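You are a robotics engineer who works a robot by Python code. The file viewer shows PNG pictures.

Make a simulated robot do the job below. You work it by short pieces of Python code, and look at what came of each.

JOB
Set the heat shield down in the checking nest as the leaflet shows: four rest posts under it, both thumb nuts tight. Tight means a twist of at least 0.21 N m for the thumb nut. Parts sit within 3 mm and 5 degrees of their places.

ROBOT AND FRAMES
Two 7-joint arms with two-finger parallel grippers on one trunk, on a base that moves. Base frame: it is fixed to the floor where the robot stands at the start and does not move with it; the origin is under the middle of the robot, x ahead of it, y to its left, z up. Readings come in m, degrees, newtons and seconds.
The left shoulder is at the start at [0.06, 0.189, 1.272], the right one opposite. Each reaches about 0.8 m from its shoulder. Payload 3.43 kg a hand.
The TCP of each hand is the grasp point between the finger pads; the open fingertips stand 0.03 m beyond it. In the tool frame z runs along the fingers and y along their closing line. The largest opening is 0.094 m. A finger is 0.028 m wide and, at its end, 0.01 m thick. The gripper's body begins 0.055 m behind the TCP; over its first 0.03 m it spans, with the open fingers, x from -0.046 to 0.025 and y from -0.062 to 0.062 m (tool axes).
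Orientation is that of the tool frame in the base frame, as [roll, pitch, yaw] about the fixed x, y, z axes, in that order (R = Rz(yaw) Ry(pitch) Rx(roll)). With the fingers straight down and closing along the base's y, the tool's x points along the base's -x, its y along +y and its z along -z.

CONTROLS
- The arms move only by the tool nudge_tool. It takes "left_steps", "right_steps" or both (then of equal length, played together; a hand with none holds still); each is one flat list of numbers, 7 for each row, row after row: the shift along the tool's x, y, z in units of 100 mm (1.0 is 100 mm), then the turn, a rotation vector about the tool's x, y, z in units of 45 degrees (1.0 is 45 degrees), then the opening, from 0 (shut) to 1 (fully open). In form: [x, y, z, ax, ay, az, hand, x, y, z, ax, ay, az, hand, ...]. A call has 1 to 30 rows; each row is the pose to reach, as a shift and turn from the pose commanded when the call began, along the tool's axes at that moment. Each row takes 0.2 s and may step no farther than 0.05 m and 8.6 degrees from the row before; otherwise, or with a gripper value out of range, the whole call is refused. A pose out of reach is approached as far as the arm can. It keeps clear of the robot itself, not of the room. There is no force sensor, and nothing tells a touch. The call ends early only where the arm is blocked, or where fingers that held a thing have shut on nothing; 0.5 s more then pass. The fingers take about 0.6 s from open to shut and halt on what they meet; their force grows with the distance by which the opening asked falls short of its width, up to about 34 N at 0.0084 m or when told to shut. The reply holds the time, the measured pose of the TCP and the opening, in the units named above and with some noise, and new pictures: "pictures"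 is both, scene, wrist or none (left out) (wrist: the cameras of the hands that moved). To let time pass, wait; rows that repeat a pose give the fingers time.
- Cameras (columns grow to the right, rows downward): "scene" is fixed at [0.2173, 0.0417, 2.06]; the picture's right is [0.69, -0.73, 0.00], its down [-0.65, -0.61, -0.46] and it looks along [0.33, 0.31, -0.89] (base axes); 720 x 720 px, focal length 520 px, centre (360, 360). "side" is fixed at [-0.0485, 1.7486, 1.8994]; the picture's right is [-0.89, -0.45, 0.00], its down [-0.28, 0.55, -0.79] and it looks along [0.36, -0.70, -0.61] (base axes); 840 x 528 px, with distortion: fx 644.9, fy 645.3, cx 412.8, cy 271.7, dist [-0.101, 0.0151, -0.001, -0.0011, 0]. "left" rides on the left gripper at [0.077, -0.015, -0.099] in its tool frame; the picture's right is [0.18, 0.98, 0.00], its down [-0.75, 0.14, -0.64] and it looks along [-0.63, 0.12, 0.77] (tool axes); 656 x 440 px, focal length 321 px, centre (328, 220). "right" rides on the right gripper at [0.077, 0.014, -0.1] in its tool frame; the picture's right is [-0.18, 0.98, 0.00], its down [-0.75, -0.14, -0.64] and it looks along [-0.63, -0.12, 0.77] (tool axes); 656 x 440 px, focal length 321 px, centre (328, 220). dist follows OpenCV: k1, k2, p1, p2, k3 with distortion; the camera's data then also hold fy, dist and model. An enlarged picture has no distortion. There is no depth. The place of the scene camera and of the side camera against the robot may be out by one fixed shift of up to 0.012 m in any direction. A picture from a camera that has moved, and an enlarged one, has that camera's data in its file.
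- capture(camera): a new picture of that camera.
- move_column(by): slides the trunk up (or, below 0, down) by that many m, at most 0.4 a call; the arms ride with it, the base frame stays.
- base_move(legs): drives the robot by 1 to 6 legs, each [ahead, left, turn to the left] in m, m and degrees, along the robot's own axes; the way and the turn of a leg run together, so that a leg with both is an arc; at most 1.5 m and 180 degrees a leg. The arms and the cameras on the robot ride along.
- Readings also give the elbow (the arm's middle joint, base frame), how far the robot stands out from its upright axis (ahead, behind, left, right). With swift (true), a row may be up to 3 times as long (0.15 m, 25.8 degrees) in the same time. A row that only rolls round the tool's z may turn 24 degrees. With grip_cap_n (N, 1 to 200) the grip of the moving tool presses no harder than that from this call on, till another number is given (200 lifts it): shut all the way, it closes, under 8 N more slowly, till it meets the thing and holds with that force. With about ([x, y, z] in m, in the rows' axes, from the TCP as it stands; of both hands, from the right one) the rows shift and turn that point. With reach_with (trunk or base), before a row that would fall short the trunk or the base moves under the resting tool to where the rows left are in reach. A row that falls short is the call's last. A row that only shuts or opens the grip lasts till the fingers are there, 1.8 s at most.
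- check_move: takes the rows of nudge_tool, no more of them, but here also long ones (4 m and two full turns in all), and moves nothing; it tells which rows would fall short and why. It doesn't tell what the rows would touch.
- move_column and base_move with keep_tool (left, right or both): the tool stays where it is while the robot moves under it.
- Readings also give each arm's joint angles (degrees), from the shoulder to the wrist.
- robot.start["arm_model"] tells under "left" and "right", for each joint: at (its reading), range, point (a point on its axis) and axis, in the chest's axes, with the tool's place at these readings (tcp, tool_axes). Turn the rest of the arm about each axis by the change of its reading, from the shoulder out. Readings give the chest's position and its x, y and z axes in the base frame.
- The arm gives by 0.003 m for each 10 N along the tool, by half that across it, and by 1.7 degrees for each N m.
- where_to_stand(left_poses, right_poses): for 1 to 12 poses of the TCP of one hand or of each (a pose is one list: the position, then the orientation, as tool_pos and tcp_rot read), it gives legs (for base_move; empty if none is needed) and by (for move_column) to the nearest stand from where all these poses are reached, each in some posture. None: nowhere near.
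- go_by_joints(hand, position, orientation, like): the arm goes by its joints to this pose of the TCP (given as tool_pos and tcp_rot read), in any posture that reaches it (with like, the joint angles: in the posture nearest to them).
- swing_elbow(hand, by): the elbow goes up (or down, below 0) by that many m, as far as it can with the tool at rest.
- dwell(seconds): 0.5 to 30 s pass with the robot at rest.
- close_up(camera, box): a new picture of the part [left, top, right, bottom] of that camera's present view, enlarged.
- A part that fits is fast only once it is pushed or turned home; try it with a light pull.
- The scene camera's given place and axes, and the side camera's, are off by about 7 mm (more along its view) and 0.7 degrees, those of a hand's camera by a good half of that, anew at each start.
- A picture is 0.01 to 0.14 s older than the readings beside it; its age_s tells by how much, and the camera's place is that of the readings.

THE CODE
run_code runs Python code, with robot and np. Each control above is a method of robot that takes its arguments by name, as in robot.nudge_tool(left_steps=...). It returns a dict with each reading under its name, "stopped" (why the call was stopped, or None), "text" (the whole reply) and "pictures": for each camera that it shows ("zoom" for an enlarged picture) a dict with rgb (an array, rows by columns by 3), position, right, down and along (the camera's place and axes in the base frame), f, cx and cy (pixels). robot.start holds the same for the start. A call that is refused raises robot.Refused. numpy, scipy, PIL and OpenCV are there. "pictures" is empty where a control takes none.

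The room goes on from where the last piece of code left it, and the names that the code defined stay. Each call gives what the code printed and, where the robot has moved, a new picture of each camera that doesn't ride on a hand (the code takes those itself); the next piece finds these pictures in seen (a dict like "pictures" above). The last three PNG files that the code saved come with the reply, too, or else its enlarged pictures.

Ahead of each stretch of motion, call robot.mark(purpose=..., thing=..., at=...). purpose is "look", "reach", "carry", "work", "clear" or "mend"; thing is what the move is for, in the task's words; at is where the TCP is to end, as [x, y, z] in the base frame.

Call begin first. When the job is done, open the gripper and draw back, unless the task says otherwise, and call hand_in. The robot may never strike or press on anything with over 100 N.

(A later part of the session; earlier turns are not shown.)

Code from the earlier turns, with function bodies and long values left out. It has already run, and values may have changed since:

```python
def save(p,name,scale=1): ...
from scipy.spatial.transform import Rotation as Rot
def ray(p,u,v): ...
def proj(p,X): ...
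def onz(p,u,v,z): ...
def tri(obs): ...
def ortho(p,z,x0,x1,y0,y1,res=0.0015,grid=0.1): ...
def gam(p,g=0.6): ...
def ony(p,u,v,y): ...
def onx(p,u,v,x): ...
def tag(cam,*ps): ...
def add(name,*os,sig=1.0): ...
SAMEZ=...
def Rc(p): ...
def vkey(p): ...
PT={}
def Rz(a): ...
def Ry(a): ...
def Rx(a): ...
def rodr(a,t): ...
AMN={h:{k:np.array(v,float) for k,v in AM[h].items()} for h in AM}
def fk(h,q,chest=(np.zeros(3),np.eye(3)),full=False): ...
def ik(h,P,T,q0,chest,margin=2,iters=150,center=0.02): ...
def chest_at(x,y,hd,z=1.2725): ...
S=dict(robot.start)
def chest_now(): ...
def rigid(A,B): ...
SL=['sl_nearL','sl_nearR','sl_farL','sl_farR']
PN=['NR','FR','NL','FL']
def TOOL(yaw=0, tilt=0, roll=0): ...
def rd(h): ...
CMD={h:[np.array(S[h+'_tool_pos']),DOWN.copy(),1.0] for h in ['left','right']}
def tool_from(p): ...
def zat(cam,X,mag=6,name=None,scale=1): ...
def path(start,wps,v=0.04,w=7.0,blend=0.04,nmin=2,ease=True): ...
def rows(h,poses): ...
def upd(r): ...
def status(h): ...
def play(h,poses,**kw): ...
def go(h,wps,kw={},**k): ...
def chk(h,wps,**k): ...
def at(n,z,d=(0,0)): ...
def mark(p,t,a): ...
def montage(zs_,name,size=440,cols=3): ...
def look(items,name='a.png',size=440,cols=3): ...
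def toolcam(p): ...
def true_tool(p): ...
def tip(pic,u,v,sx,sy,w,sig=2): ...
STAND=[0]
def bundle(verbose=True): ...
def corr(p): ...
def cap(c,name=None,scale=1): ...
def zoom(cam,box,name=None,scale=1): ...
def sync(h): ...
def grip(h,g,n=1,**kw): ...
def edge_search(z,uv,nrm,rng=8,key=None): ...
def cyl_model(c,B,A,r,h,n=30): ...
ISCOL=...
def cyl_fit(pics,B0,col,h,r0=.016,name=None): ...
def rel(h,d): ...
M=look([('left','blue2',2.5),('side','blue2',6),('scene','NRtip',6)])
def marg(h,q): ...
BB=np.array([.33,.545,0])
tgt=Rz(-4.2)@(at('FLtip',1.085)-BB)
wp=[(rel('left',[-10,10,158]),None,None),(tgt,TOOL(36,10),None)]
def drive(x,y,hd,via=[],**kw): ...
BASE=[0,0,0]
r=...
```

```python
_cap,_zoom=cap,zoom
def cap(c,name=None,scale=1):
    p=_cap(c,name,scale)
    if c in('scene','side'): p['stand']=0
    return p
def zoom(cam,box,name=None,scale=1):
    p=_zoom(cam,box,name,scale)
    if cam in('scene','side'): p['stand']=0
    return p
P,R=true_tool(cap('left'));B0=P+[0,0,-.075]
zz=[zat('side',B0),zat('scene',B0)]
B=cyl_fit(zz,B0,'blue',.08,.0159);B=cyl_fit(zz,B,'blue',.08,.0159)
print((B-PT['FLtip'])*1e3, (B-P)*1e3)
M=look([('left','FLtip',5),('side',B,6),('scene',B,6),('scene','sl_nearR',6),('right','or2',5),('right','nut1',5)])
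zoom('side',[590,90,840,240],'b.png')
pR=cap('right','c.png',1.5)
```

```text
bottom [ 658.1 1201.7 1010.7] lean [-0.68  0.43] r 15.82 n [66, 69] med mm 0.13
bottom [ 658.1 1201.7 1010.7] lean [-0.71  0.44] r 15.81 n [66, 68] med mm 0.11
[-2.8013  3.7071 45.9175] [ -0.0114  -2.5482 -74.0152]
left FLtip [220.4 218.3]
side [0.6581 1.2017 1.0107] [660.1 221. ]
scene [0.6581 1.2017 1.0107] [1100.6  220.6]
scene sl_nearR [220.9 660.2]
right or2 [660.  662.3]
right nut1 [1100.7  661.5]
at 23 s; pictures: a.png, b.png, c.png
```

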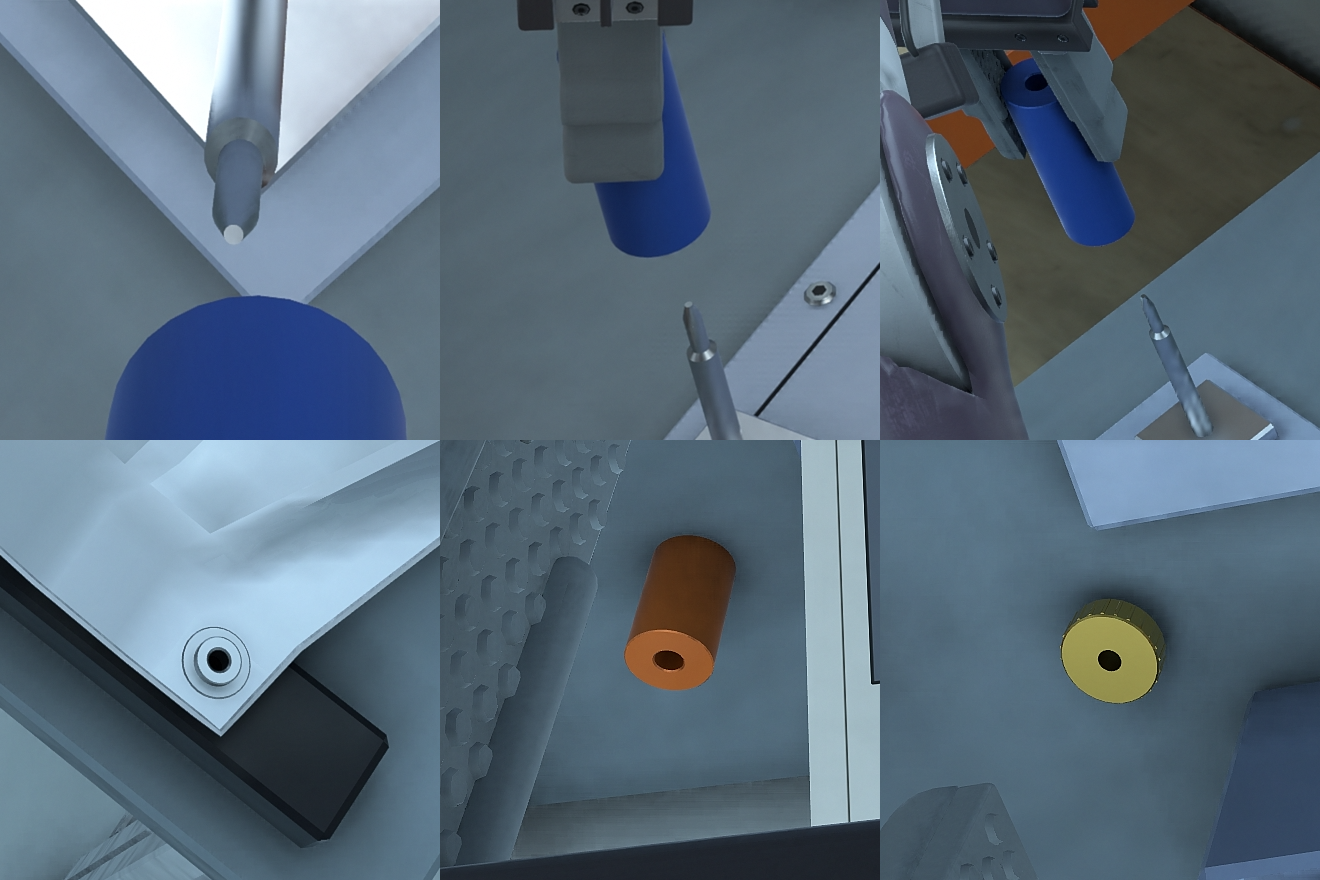

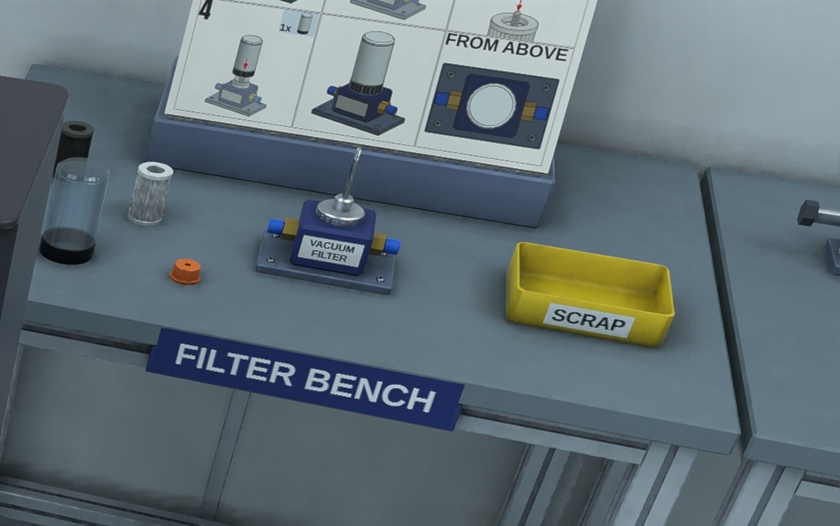

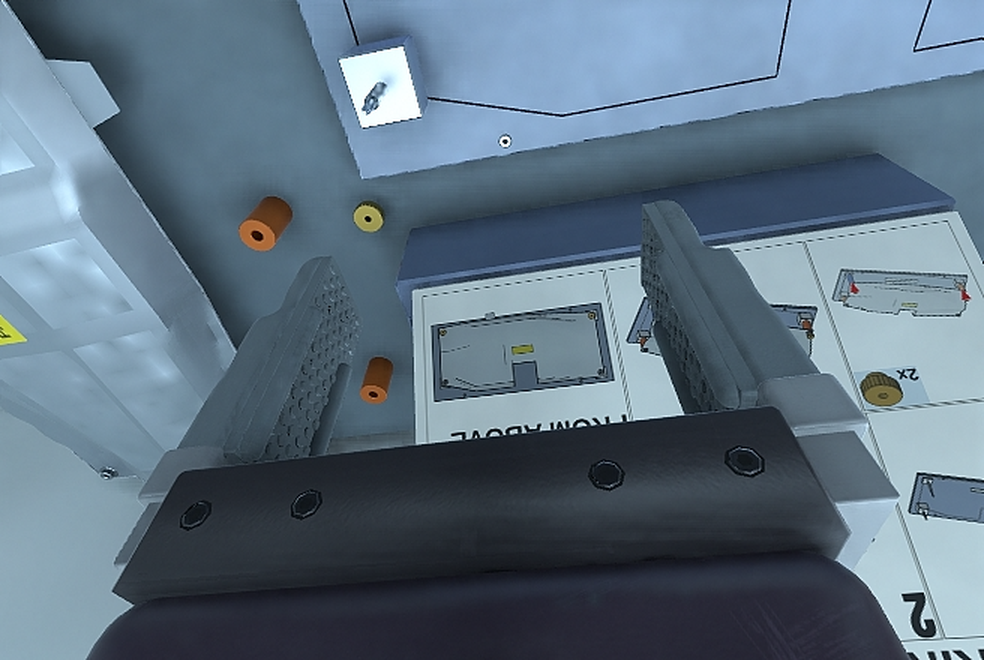

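```python
add('FLtip',(M[0],233.5,234.5),(M[1],688.5,305));add('sl_nearR',(M[3],217.5,660));add('or2',(M[4],669,660.5));add('nut1',(M[5],1109.5,660.5))
add('or1',(pR,257.5/1.5,235/1.5),sig=.6);add('scrFR',(pR,505/1.5,141.5/1.5),sig=.6);add('nD',(pR,777/1.5,76/1.5),sig=.6);add('nA',(pR,914.5/1.5,50.5/1.5),sig=.6);add('tab_tip_far',(pR,119.5/1.5,108/1.5),sig=.8)
SAMEZ[8]=['or1','or2']
bundle()
zz=[zat('side',B0),zat('scene',B0),zat('left',B0+[0,0,.02],2.2)]
B=cyl_fit(zz,B,'blue',.08,.0159)
p=cap('left');P,R=true_tool(p)
top=tri([(corr(M[2]),1037,82),(corr(p),480/1.5,328/1.5)])
print(top,(top[0]-B)*1e3,(B-PT['FLtip'])*1e3,(B-P)*1e3,PT['FLbase'],PT['FLtip'],np.degrees(Rot.from_matrix(R@TOOL(40.4,10).T).as_rotvec()))
for n in ['or1','or2','nut1','FRtip','FRbase']: print(n,PT[n])
save(zz[2],'a.png')
```

```text
rms 0.36 tool rms 0.55 [ 0.0139  0.0299  0.0009  0.0244  0.0217  0.0396 -0.0642] view rms [0.87 0.35 0.77 0.32 0.37 0.31]
scene [-0.6 -5.1 10.6] [-0.04  0.28  0.89] | side [ 0.4 -4.5 -7.1] [-0.02 -0.07  0.02] | left [ 2.8 -0.4  2.8] [-0.12 -0.21 -0.14] | right [ 2.  -4.2 -5.5] [-0.05 -0.24 -0.2 ]
stands [[0.0, 0.0, 0.0], [0.33, -2.06, 0.01]]
bottom [ 658.2 1202.1 1010.6] lean [-0.67  0.6 ] r 15.87 n [66, 69, 39] med mm 0.13
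(array([0.6569, 1.2003, 1.0908]), array([0.0003, 0.0003])) [-1.2164 -1.8601 80.1545] [-2.8964  3.6134 45.9079] [ -0.1204  -0.1079 -74.0559] [0.6611 1.1985 0.8757] [0.6611 1.1985 0.9647] [ 0.3063 -0.0147 -0.123 ]
or1 [0.7808 0.3866 0.9005]
or2 [0.9989 0.4358 0.9005]
nut1 [0.7896 0.4812 0.8703]
FRtip [0.6715 0.5311 0.9647]
FRbase [0.6715 0.5311 0.9059]
at 23 s; pictures: a.png
```

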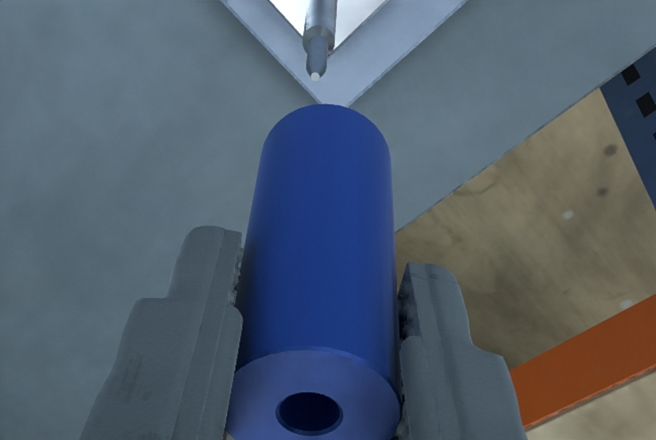

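```python
def postcheck(h,pin,off,col,hh,cams=('side','scene'),name='a.png'):
    P,R=true_tool(cap(h));B0=P+np.array(off)*1e-3
    zz=[zat(c,B0) for c in cams]+[zat(h,B0+[0,0,.015],2.2)]
    B=cyl_fit(zz,B0,col,hh,.0159)
    print('post-pinbase',((B-PT[pin+'base'])*1e3).round(1),'tool-based',((B0-PT[pin+'base'])*1e3).round(1),'post-tcp',((B-P)*1e3).round(1))
    montage([(z,proj(corr(z),B+[0,0,.02])) for z in zz],name);return B
r=go('left',[(rel('left',[2.9,-3.8,-15]),None,None),(rel('left',[2.9,-3.8,-45]),None,None)],v=0.02,blend=0.005)
B=postcheck('left','FL',[-.1,-.1,-74.1],'blue',.08)
```

```text
left t 24.7 P [0.6618 1.2008 1.0397] P-cmd mm [ 1.3  1.1 -2. ] rot [ 0.29 -0.04 -0.03] | read-P [-0.   1.2 -0.1] [-0.15  0.03 -0.15] w 0.0314 q [54.9, 47.9, 22.8, 61.3, 5.2, 38.4, -22.9] chest z 1.272
bottom [ 662.3 1199.   964.4] lean [-1.45  0.98] r 15.83 n [66, 69, 56] med mm 0.15
post-pinbase [ 1.2  0.5 88.7] tool-based [ 0.9  0.2 89.9] post-tcp [  0.2   0.2 -75.3]
at 25 s; pictures: scene, side, a.png
```

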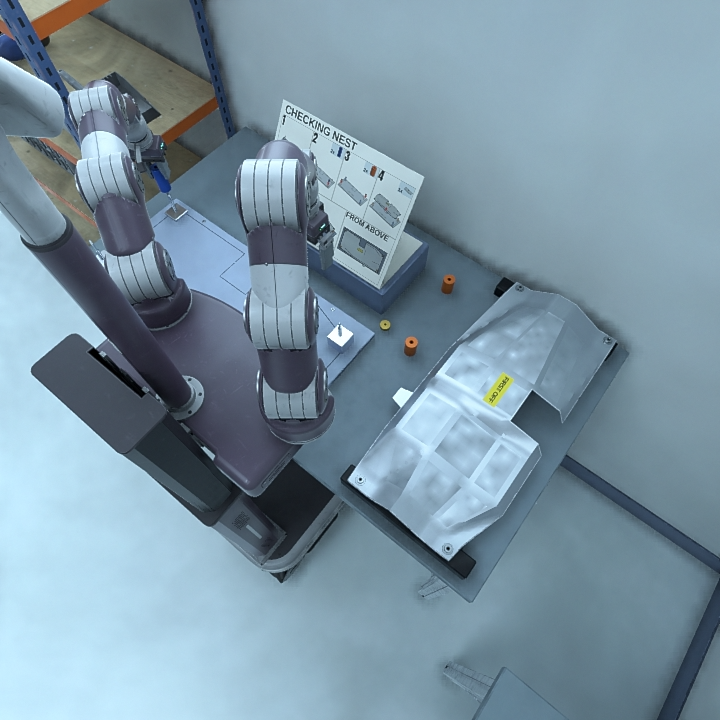

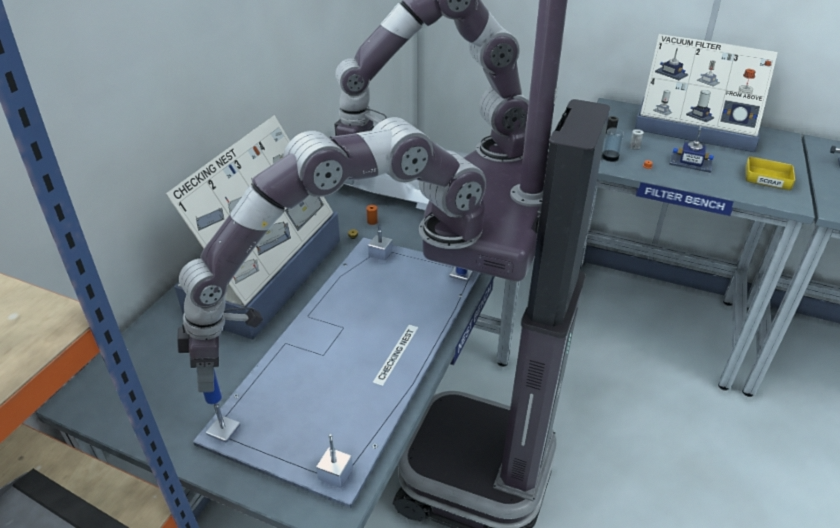

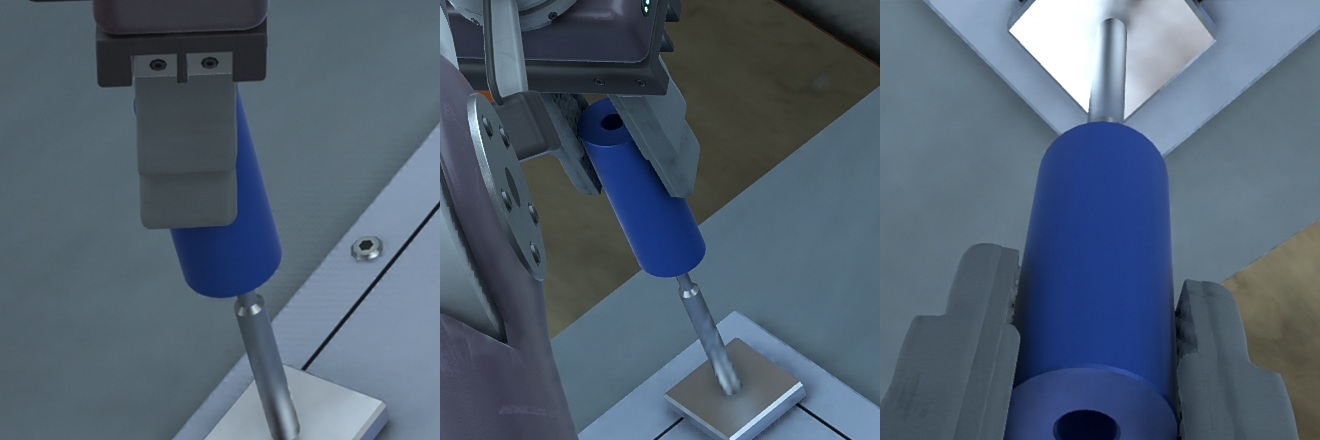

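```python
r=go('left',[(rel('left',[-.8,-.3,-12]),None,None),(rel('left',[-.8,-.3,-91]),None,None)],v=0.015,blend=0.005)
B=postcheck('left','FL',[-.1,-.1,-74.1],'blue',.08)
p=cap('left','b.png',1.5)
```

```text
left t 26.8 P [0.6595 1.1999 0.9501] P-cmd mm [-0.2  0.5 -0.6] rot [ 0.22 -0.12  0.03] | read-P [1.2 0.8 0.4] [-0.02  0.03 -0.21] w 0.0314 q [54.9, 60.0, 23.9, 54.8, 6.3, 31.7, -24.2] chest z 1.2731
bottom [ 660.5 1198.7  876.4] lean [-0.14  0.23] r 15.83 n [33, 65, 17] med mm 0.11
post-pinbase [-0.6  0.2  0.7] tool-based [-1.5 -0.7  0.3] post-tcp [  0.8   0.8 -73.7]
at 27 s; pictures: scene, side, a.png, b.png
```

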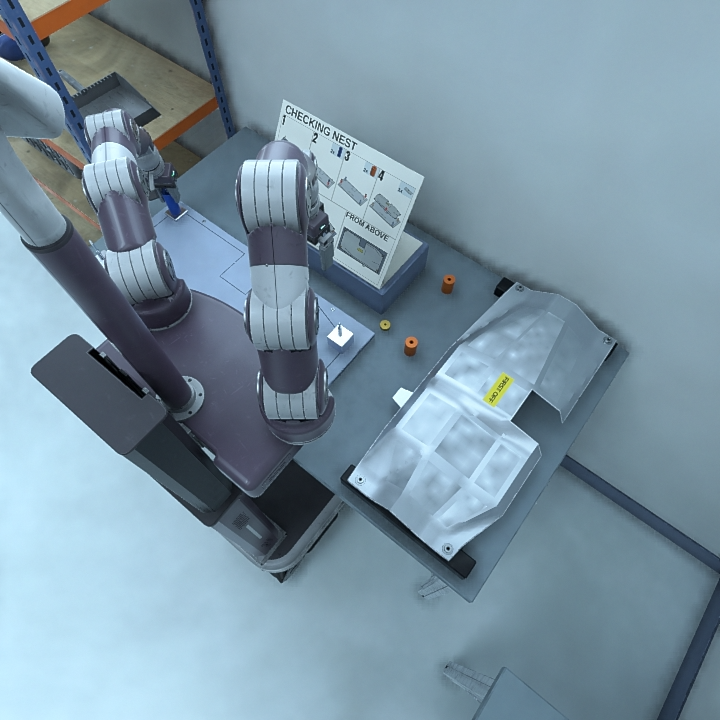

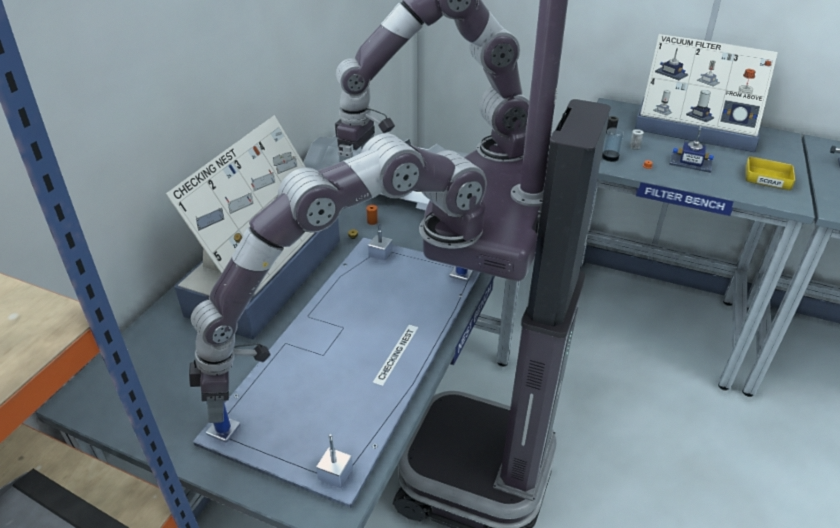

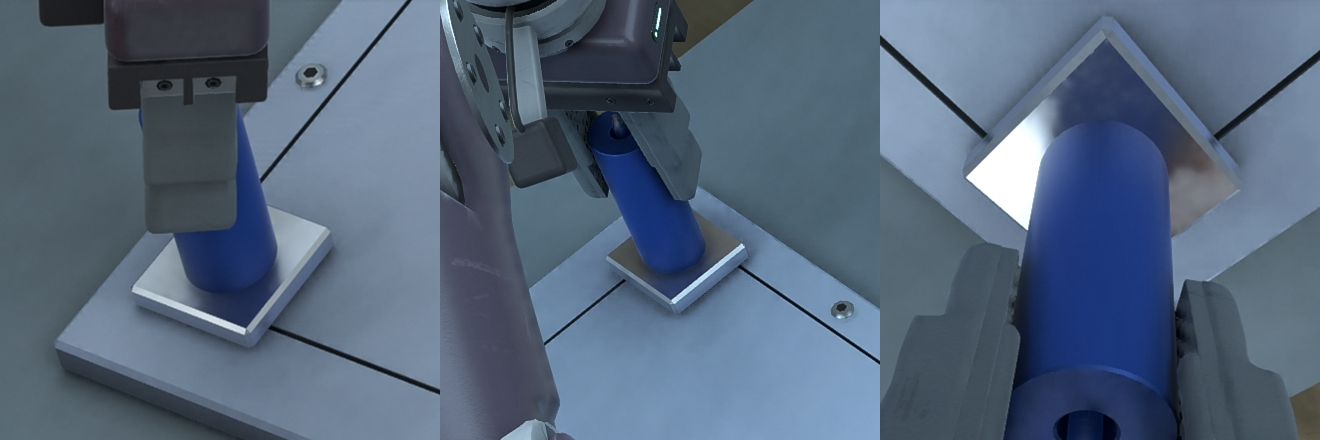

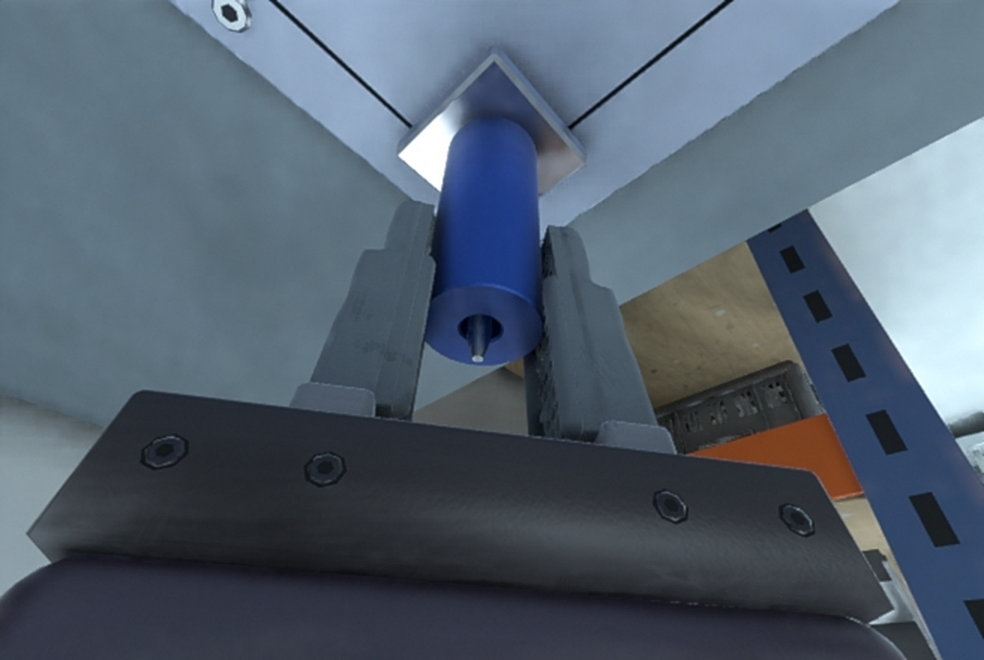

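```python
add('FLtip',(p,477.5/1.5,358.5/1.5),sig=.7);add('scrFL',(p,231/1.5,13/1.5),sig=.7)
mark('clear','second blue rest post',at('FLtip',1.06))
grip('left',.6)
go('left',[(rel('left',[0,0,70]),None,None),(rel('left',[-5,-30,110]),None,None)])
mark('reach','orange rest post',at('or2',.8985))
sync('right')
wp=[([.77,.43,1.11],TOOL(4,8),.7),(at('or2',.99,(-.004,0)),TOOL(4,15),.6),(at('or2',.8985,(-.002,0)),None,None)]
chk('right',wp)
r=go('right',wp)
p=cap('right','b.png',1.5);P,R=true_tool(p);print(P,PT['or2'])
M=look([('right','or2',2.5),('side','FLtip',6),('scene','or2',6)])
```

```text
left t 27.6 P [0.6618 1.2003 0.9474] P-cmd mm [ 2.1  0.9 -3.3] rot [ 0.09 -0.04 -0.03] | read-P [-0.3  0.9  0.6] [-0.02 -0.04 -0.17] w 0.0564 q [54.9, 60.2, 23.9, 54.7, 6.2, 31.6, -24.2] chest z 1.2722
left t 29.2 P [0.6559 1.1713 1.0568] P-cmd mm [ 1.2  1.9 -3.9] rot [ 0.23 -0.08  0.01] | read-P [-1.9  0.5  1.3] [-0.09  0.07 -0.2 ] w 0.0564 q [53.6, 39.3, 26.3, 69.5, 5.2, 35.3, -21.9] chest z 1.2723
17 every row is in reach
right t 33.6 P [0.9957 0.4365 0.8998] P-cmd mm [-1.2  0.7  1.3] rot [-0.22  0.07  0.32] | read-P [-0.9  0.2 -0.2] [-0.18  0.11 -0.22] w 0.0573 q [-2.4, 83.5, 5.9, 43.6, -1.6, 32.1, 3.9] chest z 1.2719
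[0.9961 0.4346 0.8998] [0.9989 0.4358 0.9005]
right or2 [220.7 220.6]
side FLtip [661.  220.5]
scene or2 [1100.5  220.3]
at 34 s; pictures: scene, side, b.png, a.png
```

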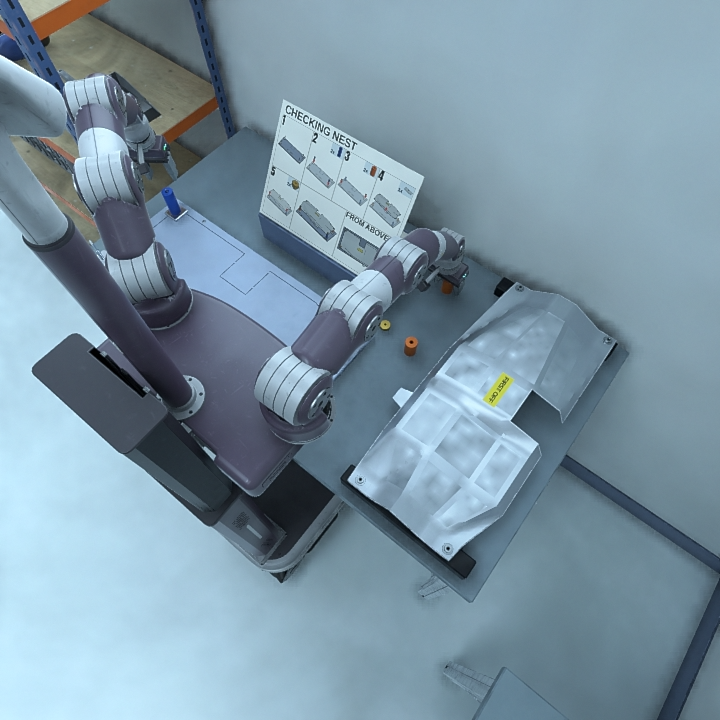

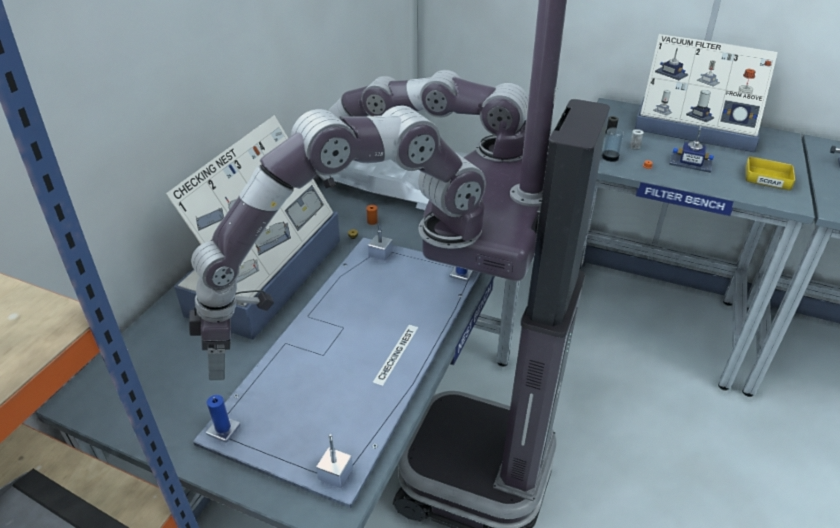

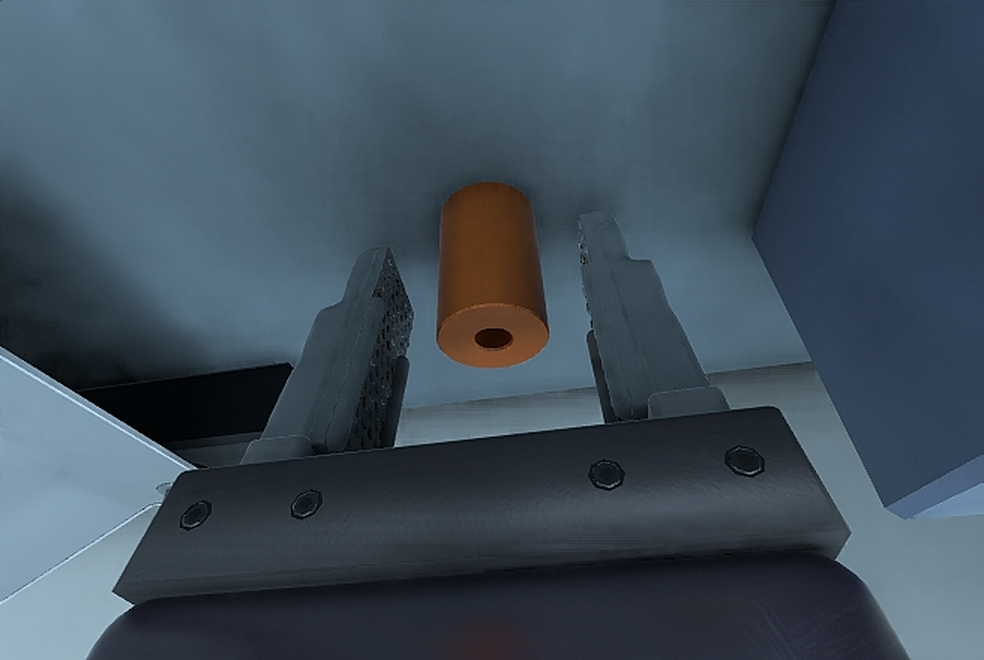

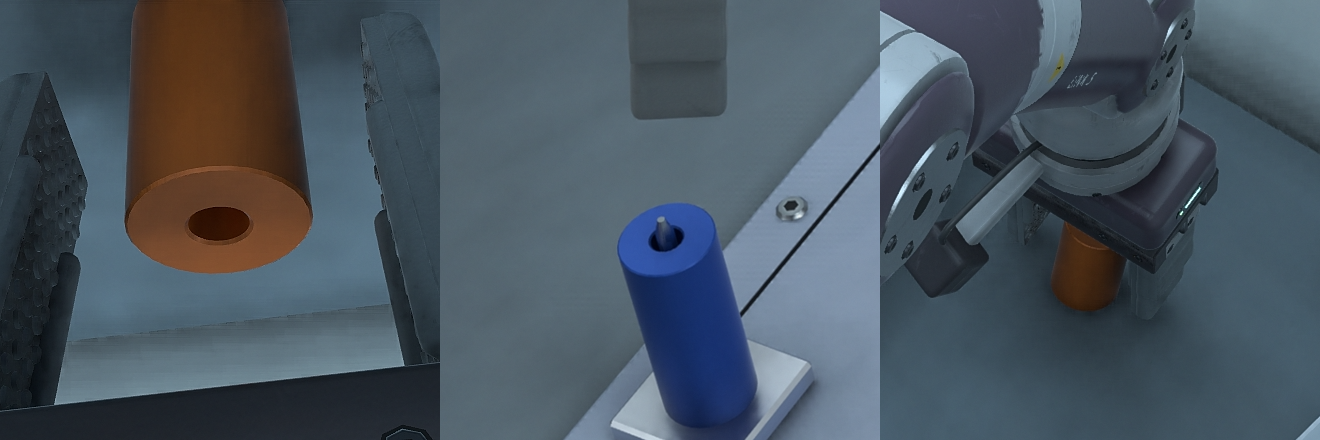

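```python
add('or2',(M[0],219,225))
grip('right',0.0,grip_cap_n=15)
mark('carry','orange rest post',at('FRtip',.955))
off=Rz(16)@[.003,.0002,0]
wp=[(rel('right',[-10,-3,85]),None,None),([.77,.43,1.03],TOOL(10,15),None),(at('FRtip',1.04)-off,TOOL(20,15),None),(at('FRtip',1.018)-off,None,None)]
chk('right',wp)
r=go('right',wp)
B=postcheck('right','FR',[off[0]*1e3,off[1]*1e3,-49.3],'orange',.05)
p=cap('right','b.png',1.5)
```

```text
right t 35.5 P [0.9955 0.4355 0.9003] P-cmd mm [-1.4 -0.3  1.8] rot [-0.29 -0.15  0.13] | read-P [ 0.  -0.1 -0.4] [-0.09  0.02  0.07] w 0.0313 q [-2.5, 83.2, 6.0, 43.8, -1.9, 31.9, 4.1] chest z 1.2719
14 every row is in reach
right t 38.8 P [0.6671 0.5279 1.0194] P-cmd mm [-1.6 -2.2  1.4] rot [-0.01  0.39  0.3 ] | read-P [ 0.5 -0.2  0. ] [-0.09 -0.11  0.01] w 0.0313 q [-29.7, 22.1, 32.5, 123.2, 16.1, -12.7, -2.3] chest z 1.2761
bottom [670.7 527.2 968.4] lean [0.28 0.78] r 15.91 n [56, 2, 23] med mm 0.05
post-pinbase [-0.8 -3.9 62.4] tool-based [-1.3 -4.2 64.2] post-tcp [  3.3   1.3 -51. ]
at 39 s; pictures: scene, side, a.png, b.png
```

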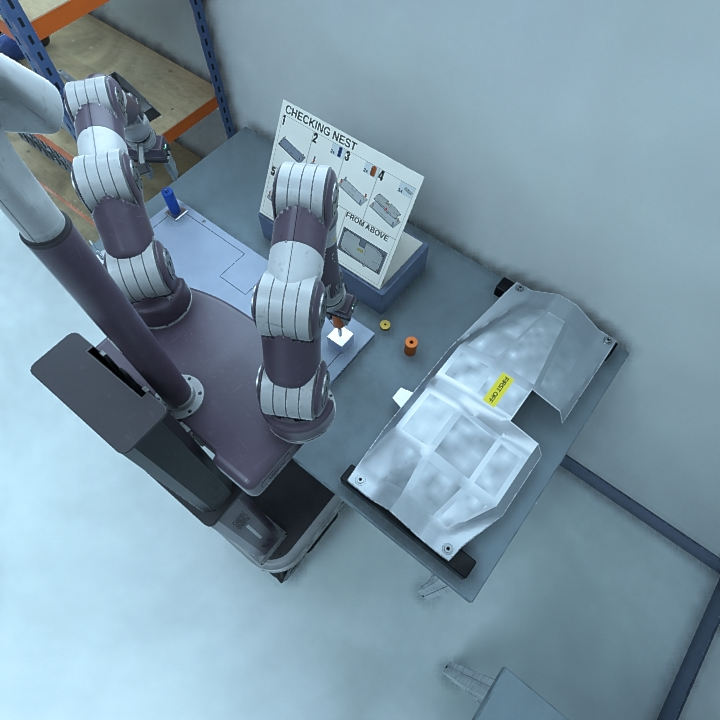

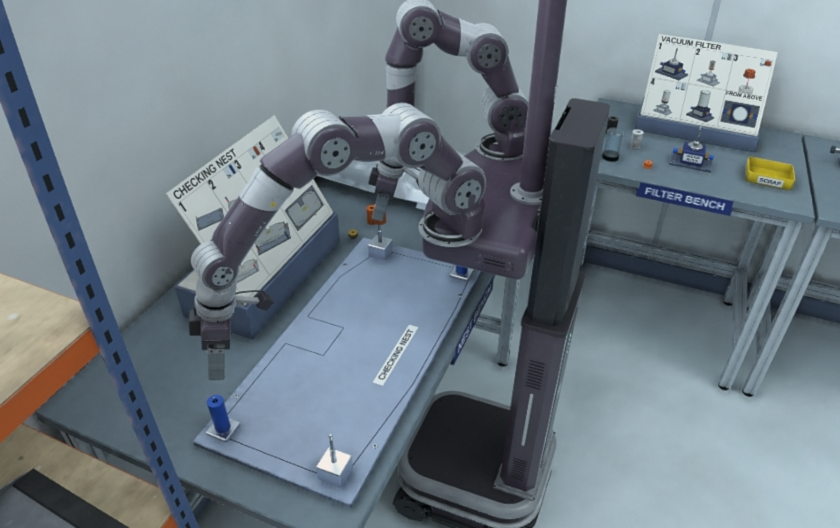

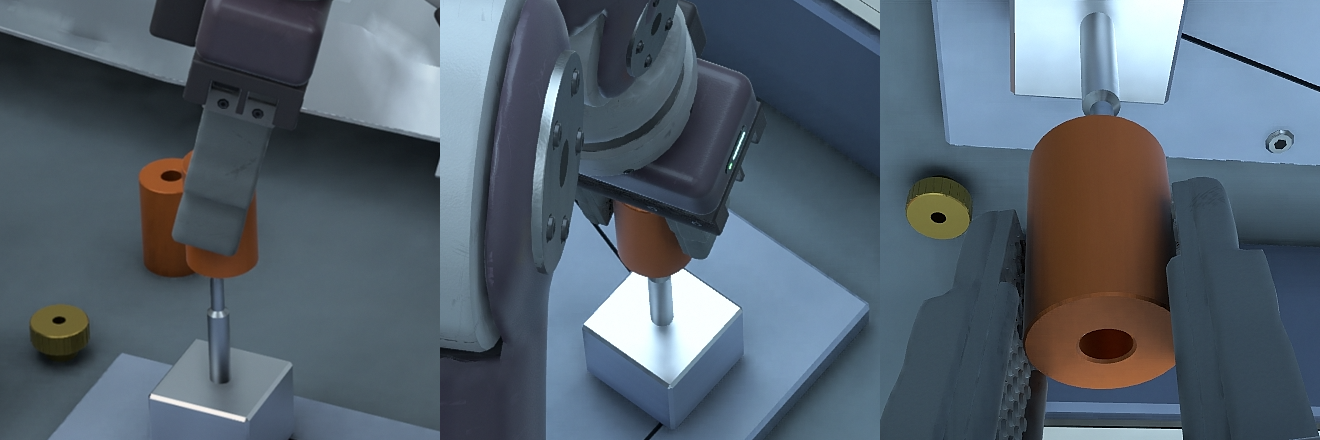

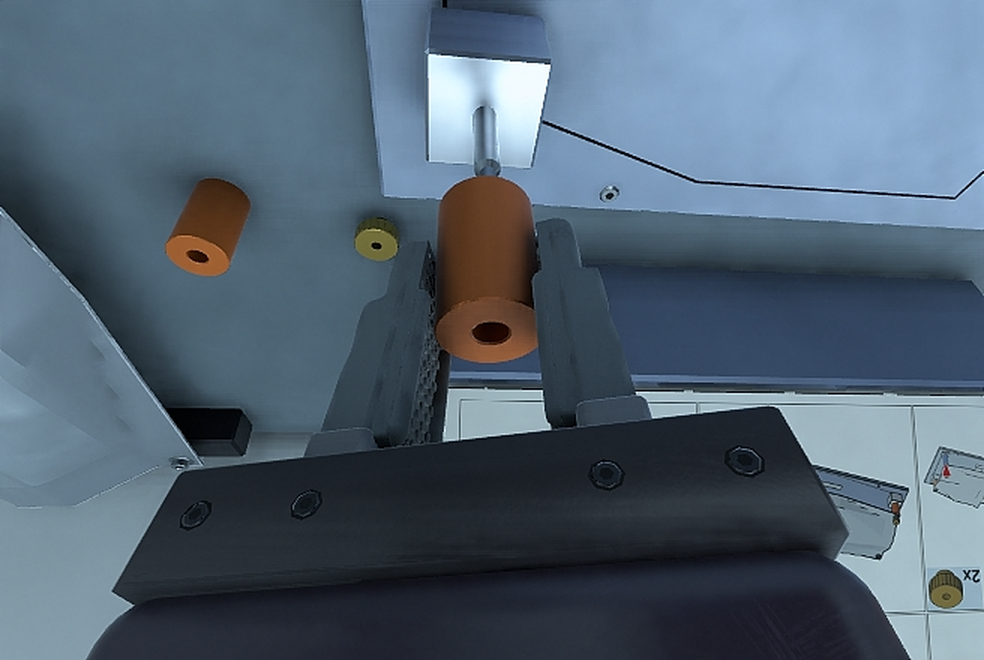

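```python
add('or1',(p,197/1.5,256/1.5),sig=.6);add('nut1',(p,376.5/1.5,246/1.5),sig=.6);add('scrFR',(p,610/1.5,195/1.5),sig=.6);add('nD',(p,956/1.5,197.5/1.5),sig=.6)
ISCOL['orange']=lambda c:(c[:,0]>1.35*c[:,2])&(c[:,0]>1.2*c[:,1])
r=go('right',[(rel('right',[1,4,-1]),None,None),(rel('right',[1,4,-20]),None,None)],v=0.008,blend=0.002)
B=postcheck('right','FR',[3.3,1.3,-51],'orange',.05)
```

```text
right t 40.0 P [0.6679 0.5334 0.9993] P-cmd mm [-1.7 -0.7  1.3] rot [-0.07  0.25  0.27] | read-P [-0.7  0.6  0.9] [-0.12 -0.01  0.  ] w 0.0313 q [-30.3, 25.5, 34.5, 120.1, 14.7, -14.8, -0.1] chest z 1.2756
bottom [670.2 532.5 950.1] lean [ 0.97 -0.14] r 15.79 n [55, 13, 30] med mm 0.1
post-pinbase [-1.3  1.4 44.2] tool-based [ 0.1  1.6 42.4] post-tcp [  1.9   1.1 -49.2]
at 40 s; pictures: scene, side, a.png
```

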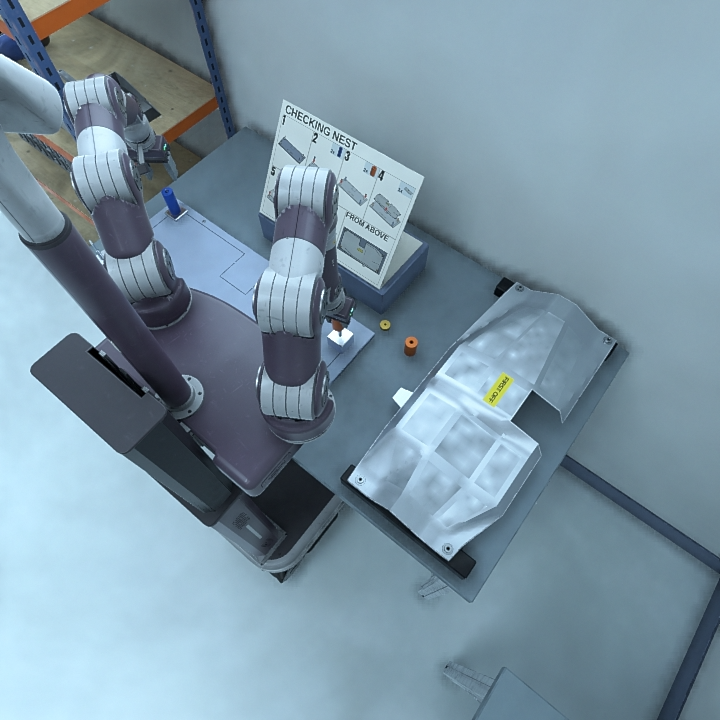

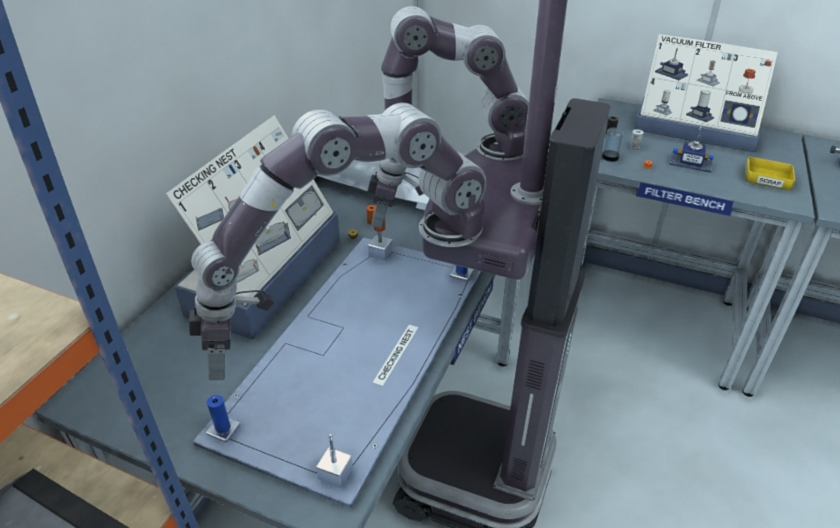

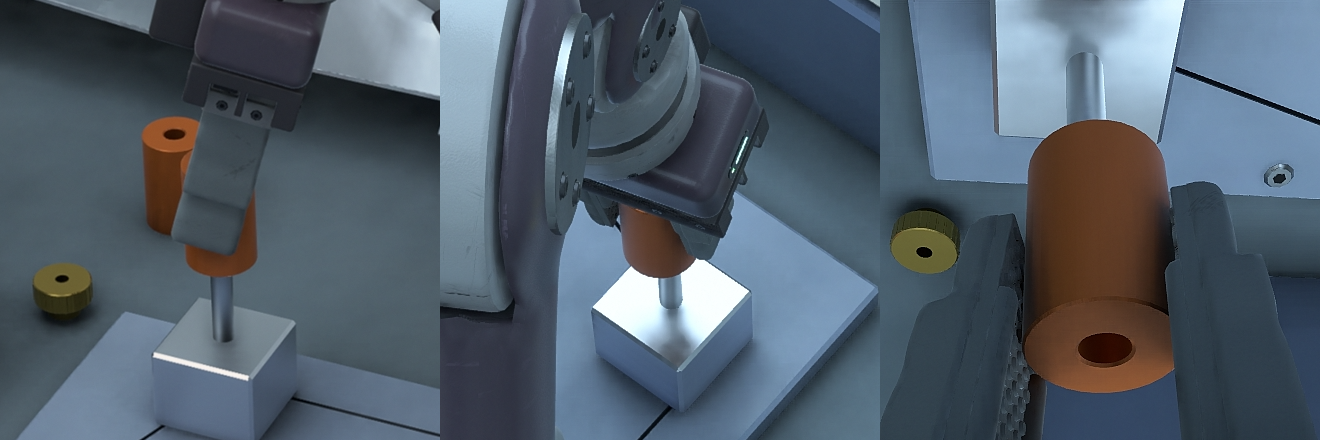

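```python
r=go('right',[(rel('right',[.6,-1.2,-4]),None,None),(rel('right',[.6,-1.2,-45]),None,None)],v=0.012,blend=0.002)
B=postcheck('right','FR',[2.6,1.2,-50],'orange',.05)
```

```text
right t 41.4 P [0.6681 0.532  0.9556] P-cmd mm [-2.2 -0.9  2.6] rot [-0.03  0.15  0.23] | read-P [ 0.2 -1.1 -0.3] [-0.13  0.01  0.15] w 0.0313 q [-30.1, 32.9, 38.8, 113.8, 10.8, -20.2, 3.7] chest z 1.2765
bottom [671.4 531.4 905.9] lean [ 0.02 -0.09] r 15.74 n [48, 9, 5] med mm 0.09
post-pinbase [-0.1  0.3 -0. ] tool-based [-0.4  0.1 -0.3] post-tcp [  3.    1.4 -49.7]
at 41 s; pictures: scene, side, a.png
```

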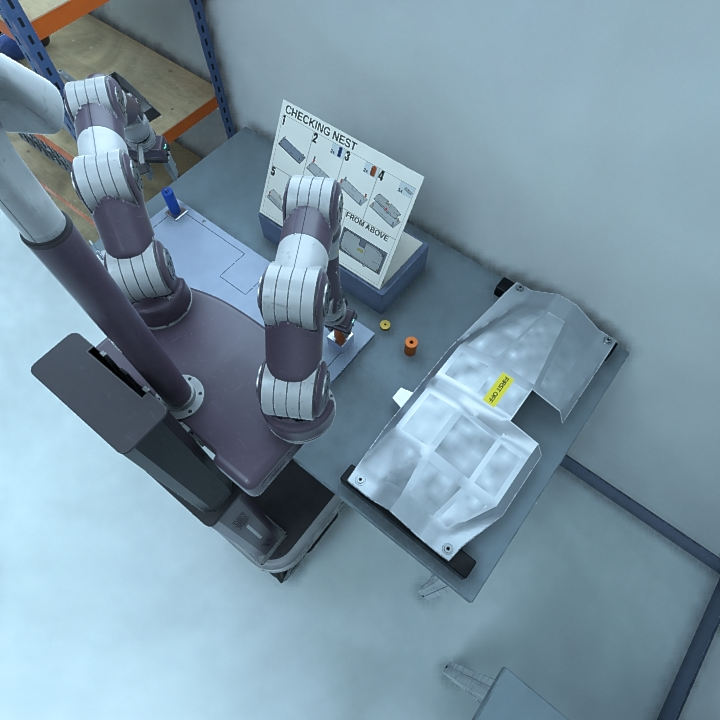

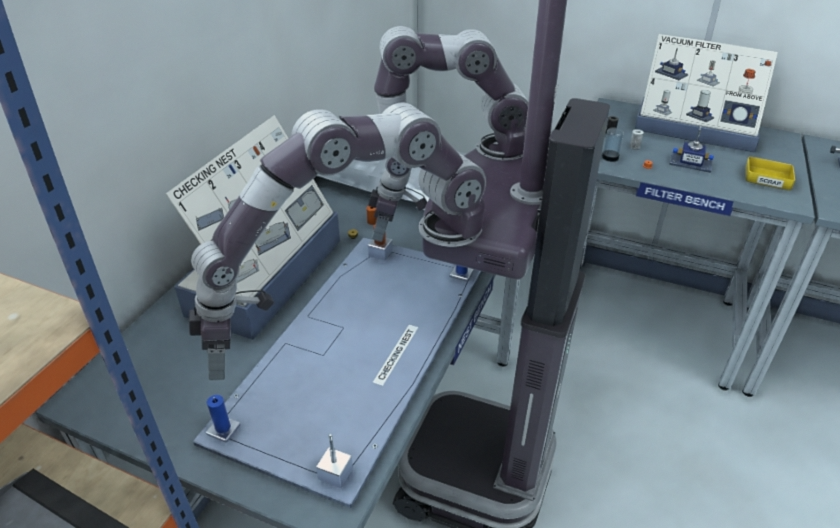

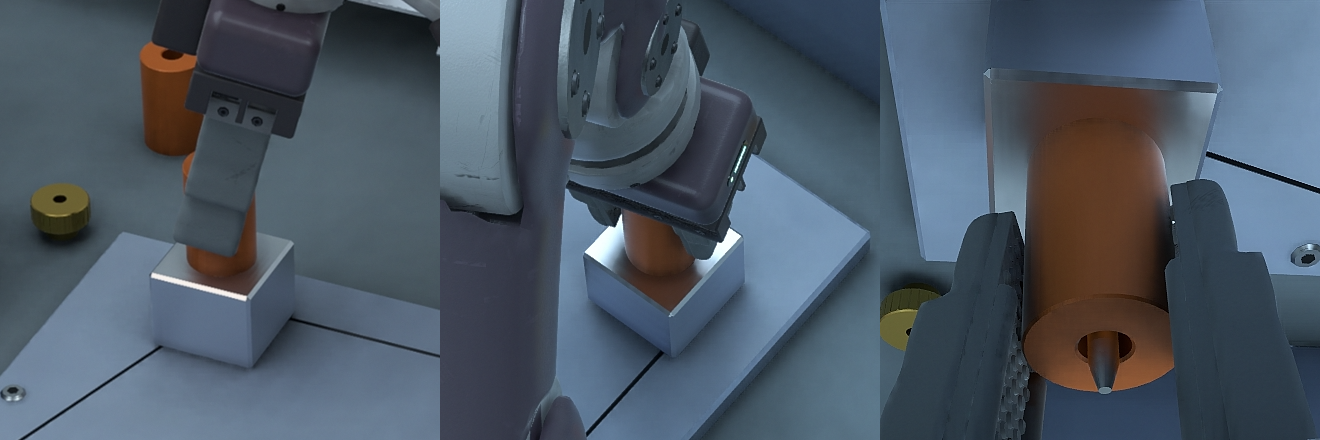

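```python
bundle()
SY=np.degrees(np.arctan2(*(PT['cut_in_far']-PT['cut_in_near'])[[1,0]]));print(SY)
for n in ['cut_in_near','cut_in_far','cut_out_near','cut_out_far','lab1','lab2','lab3','lab4']+SL: print(n,PT[n])
def SIDE(yaw,pitch=0): # tool z along yaw, y up; pitch>0 points the fingers down
    return Rz(yaw)@Ry(pitch)@np.array([[0,0,1.],[1,0,0],[0,1,0]])
Xs=Rz(SY)[:,0];Ys=Rz(SY)[:,1]
G=PT['cut_in_near']+.042*Xs+.044*Ys+[0,0,-.0007];GR=SIDE(SY+90)
Rn,tn=rigid([PT[s] for s in SL],[np.r_[PT[p_+'tip'][:2],0.969] for p_ in PN])
GP=Rn@G+tn;GPR=Rn@GR;print(G,GP,Rot.from_matrix(Rn).as_euler('xyz',degrees=True))
def best(h,P,T,ch,q0):
    out=[]
    for q3 in (-10,20,50,80):
        q=np.array(q0,float);q[2]=q3;q[1]-=(q3-30)*.5;q[3]-=(q3-30)*.5
        q,e=ik(h,P,T,q,ch,margin=0.5)
        if e<1e-3: out.append((marg(h,q),q.round(0).tolist()))
    return max(out) if out else None
for C in [(.38,.33,4.2,1.27),(.38,.33,4.2,1.33),(.40,.30,4.2,1.27),(.40,.38,4.2,1.27),(.42,.42,4.2,1.27)]:
    print(C,[best('right',G+d,GR,chest_at(*C),[20,60,30,60,100,-100,0]) for d in ([0,0,0],-.09*Ys)])
for D in [(.33,.88,4.2,1.27),(.36,.88,4.2,1.27),(.36,.88,4.2,1.33),(.38,.88,4.2,1.3),(.38,.82,4.2,1.3),(.39,.76,4.2,1.3),(.35,.82,20,1.3),(.33,.78,35,1.3)]:
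    print(D,[best('right',GP+d,GPR,chest_at(*D),[-20,60,30,60,150,-105,0]) for d in ([0,0,0],[0,0,.05])])
```

```text
rms 0.38 tool rms 0.55 [ 0.0139  0.0299  0.0008  0.0242  0.0217  0.0395 -0.0638] view rms [0.84 0.65 0.76 0.44 0.42 0.34]
scene [-0.1 -5.4  9.7] [-0.05  0.27  0.86] | side [ 0.1 -3.4 -9.2] [-0.01 -0.09 -0.01] | left [ 2.7 -0.5  3.3] [-0.11 -0.19 -0.16] | right [ 2.1 -4.3 -5. ] [-0.08 -0.25 -0.25]
stands [[0.0, 0.0, 0.0], [0.49, -0.32, -0.03]]
4.329968810303015
cut_in_near [0.7492 0.0783 0.9546]
cut_in_far [0.8484 0.0858 0.9549]
cut_out_near [0.7547 0.0008 0.9388]
cut_out_far [0.8538 0.0078 0.9381]
lab1 [0.8382 0.1607 0.9551]
lab2 [0.84   0.1301 0.9558]
lab3 [0.751  0.1229 0.9552]
lab4 [0.7485 0.154  0.955 ]
sl_nearL [0.4345 0.2441 0.9088]
sl_nearR [0.4512 0.0115 0.9089]
sl_farL [1.1012 0.2785 0.9088]
sl_farR [1.1188 0.0227 0.9088]
[0.7878 0.1254 0.9539] [0.5585 0.8685 1.014 ] [ 0.0025 -0.0004 89.9671]
(0.38, 0.33, 4.2, 1.27) [None, None]
(0.38, 0.33, 4.2, 1.33) [None, None]
(0.4, 0.3, 4.2, 1.27) [None, None]
(0.4, 0.38, 4.2, 1.27) [None, None]
(0.42, 0.42, 4.2, 1.27) [None, None]
(0.33, 0.88, 4.2, 1.27) [None, None]
(0.36, 0.88, 4.2, 1.27) [None, None]
(0.36, 0.88, 4.2, 1.33) [None, None]
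(0.38, 0.88, 4.2, 1.3) [None, None]
(0.38, 0.82, 4.2, 1.3) [None, None]
(0.39, 0.76, 4.2, 1.3) [None, None]
(0.35, 0.82, 20, 1.3) [None, None]
(0.33, 0.78, 35, 1.3) [None, None]
at 41 s; pictures: none, as the robot has not moved
```

```python
rng=np.random.default_rng(0)
def allsol(h,P,T,ch,n=30):
    out=[]
    for i in range(n):
        q0=np.array([0,60,30,60,0,0,0.])+rng.uniform(-1,1,7)*[30,30,40,30,160,0,160];q0[5]=rng.uniform(-110,50)
        q,e=ik(h,P,T,q0,ch,margin=.5,iters=80)
        if e<1e-3: out.append((float(marg(h,q)),q.round(0).tolist()))
    return sorted(out,reverse=True)
print(allsol('right',G,GR,chest_at(.38,.33,4.2,1.27))[:5])
print(allsol('right',GP,GPR,chest_at(.36,.88,4.2,1.27))[:5])
eul=lambda R:[float(a) for a in Rot.from_matrix(R).as_euler('xyz',degrees=True)]
print(robot.where_to_stand(right_poses=[list(map(float,G))+eul(GR)])['text'])
print(robot.where_to_stand(right_poses=[list(map(float,GP))+eul(GPR)])['text'])
```

```text
[(16.4, [37.0, 98.0, -5.0, 73.0, -126.0, -99.0, 102.0]), (16.3, [37.0, 97.0, -3.0, 71.0, -126.0, -99.0, 102.0]), (15.7, [37.0, 92.0, 8.0, 64.0, -126.0, -99.0, 103.0]), (15.4, [37.0, 90.0, 12.0, 62.0, -126.0, -100.0, 103.0]), (14.7, [37.0, 87.0, 19.0, 56.0, -126.0, -100.0, 104.0])]
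[(10.1, [-26.0, 62.0, 43.0, 61.0, -154.0, -102.0, 96.0]), (9.9, [-26.0, 65.0, 36.0, 68.0, -154.0, -100.0, 95.0]), (9.6, [-26.0, 89.0, -14.0, 100.0, -154.0, -95.0, 92.0]), (9.6, [-26.0, 87.0, -10.0, 98.0, -154.0, -95.0, 92.0]), (9.6, [-26.0, 85.0, -6.0, 95.0, -154.0, -95.0, 92.0])]
legs: [[0.075, -0.3, 0.0]]
by: 0.0
legs: [[0.075, 0.3, 0.0]]
by: 0.0
at 41 s; pictures: scene, side
```

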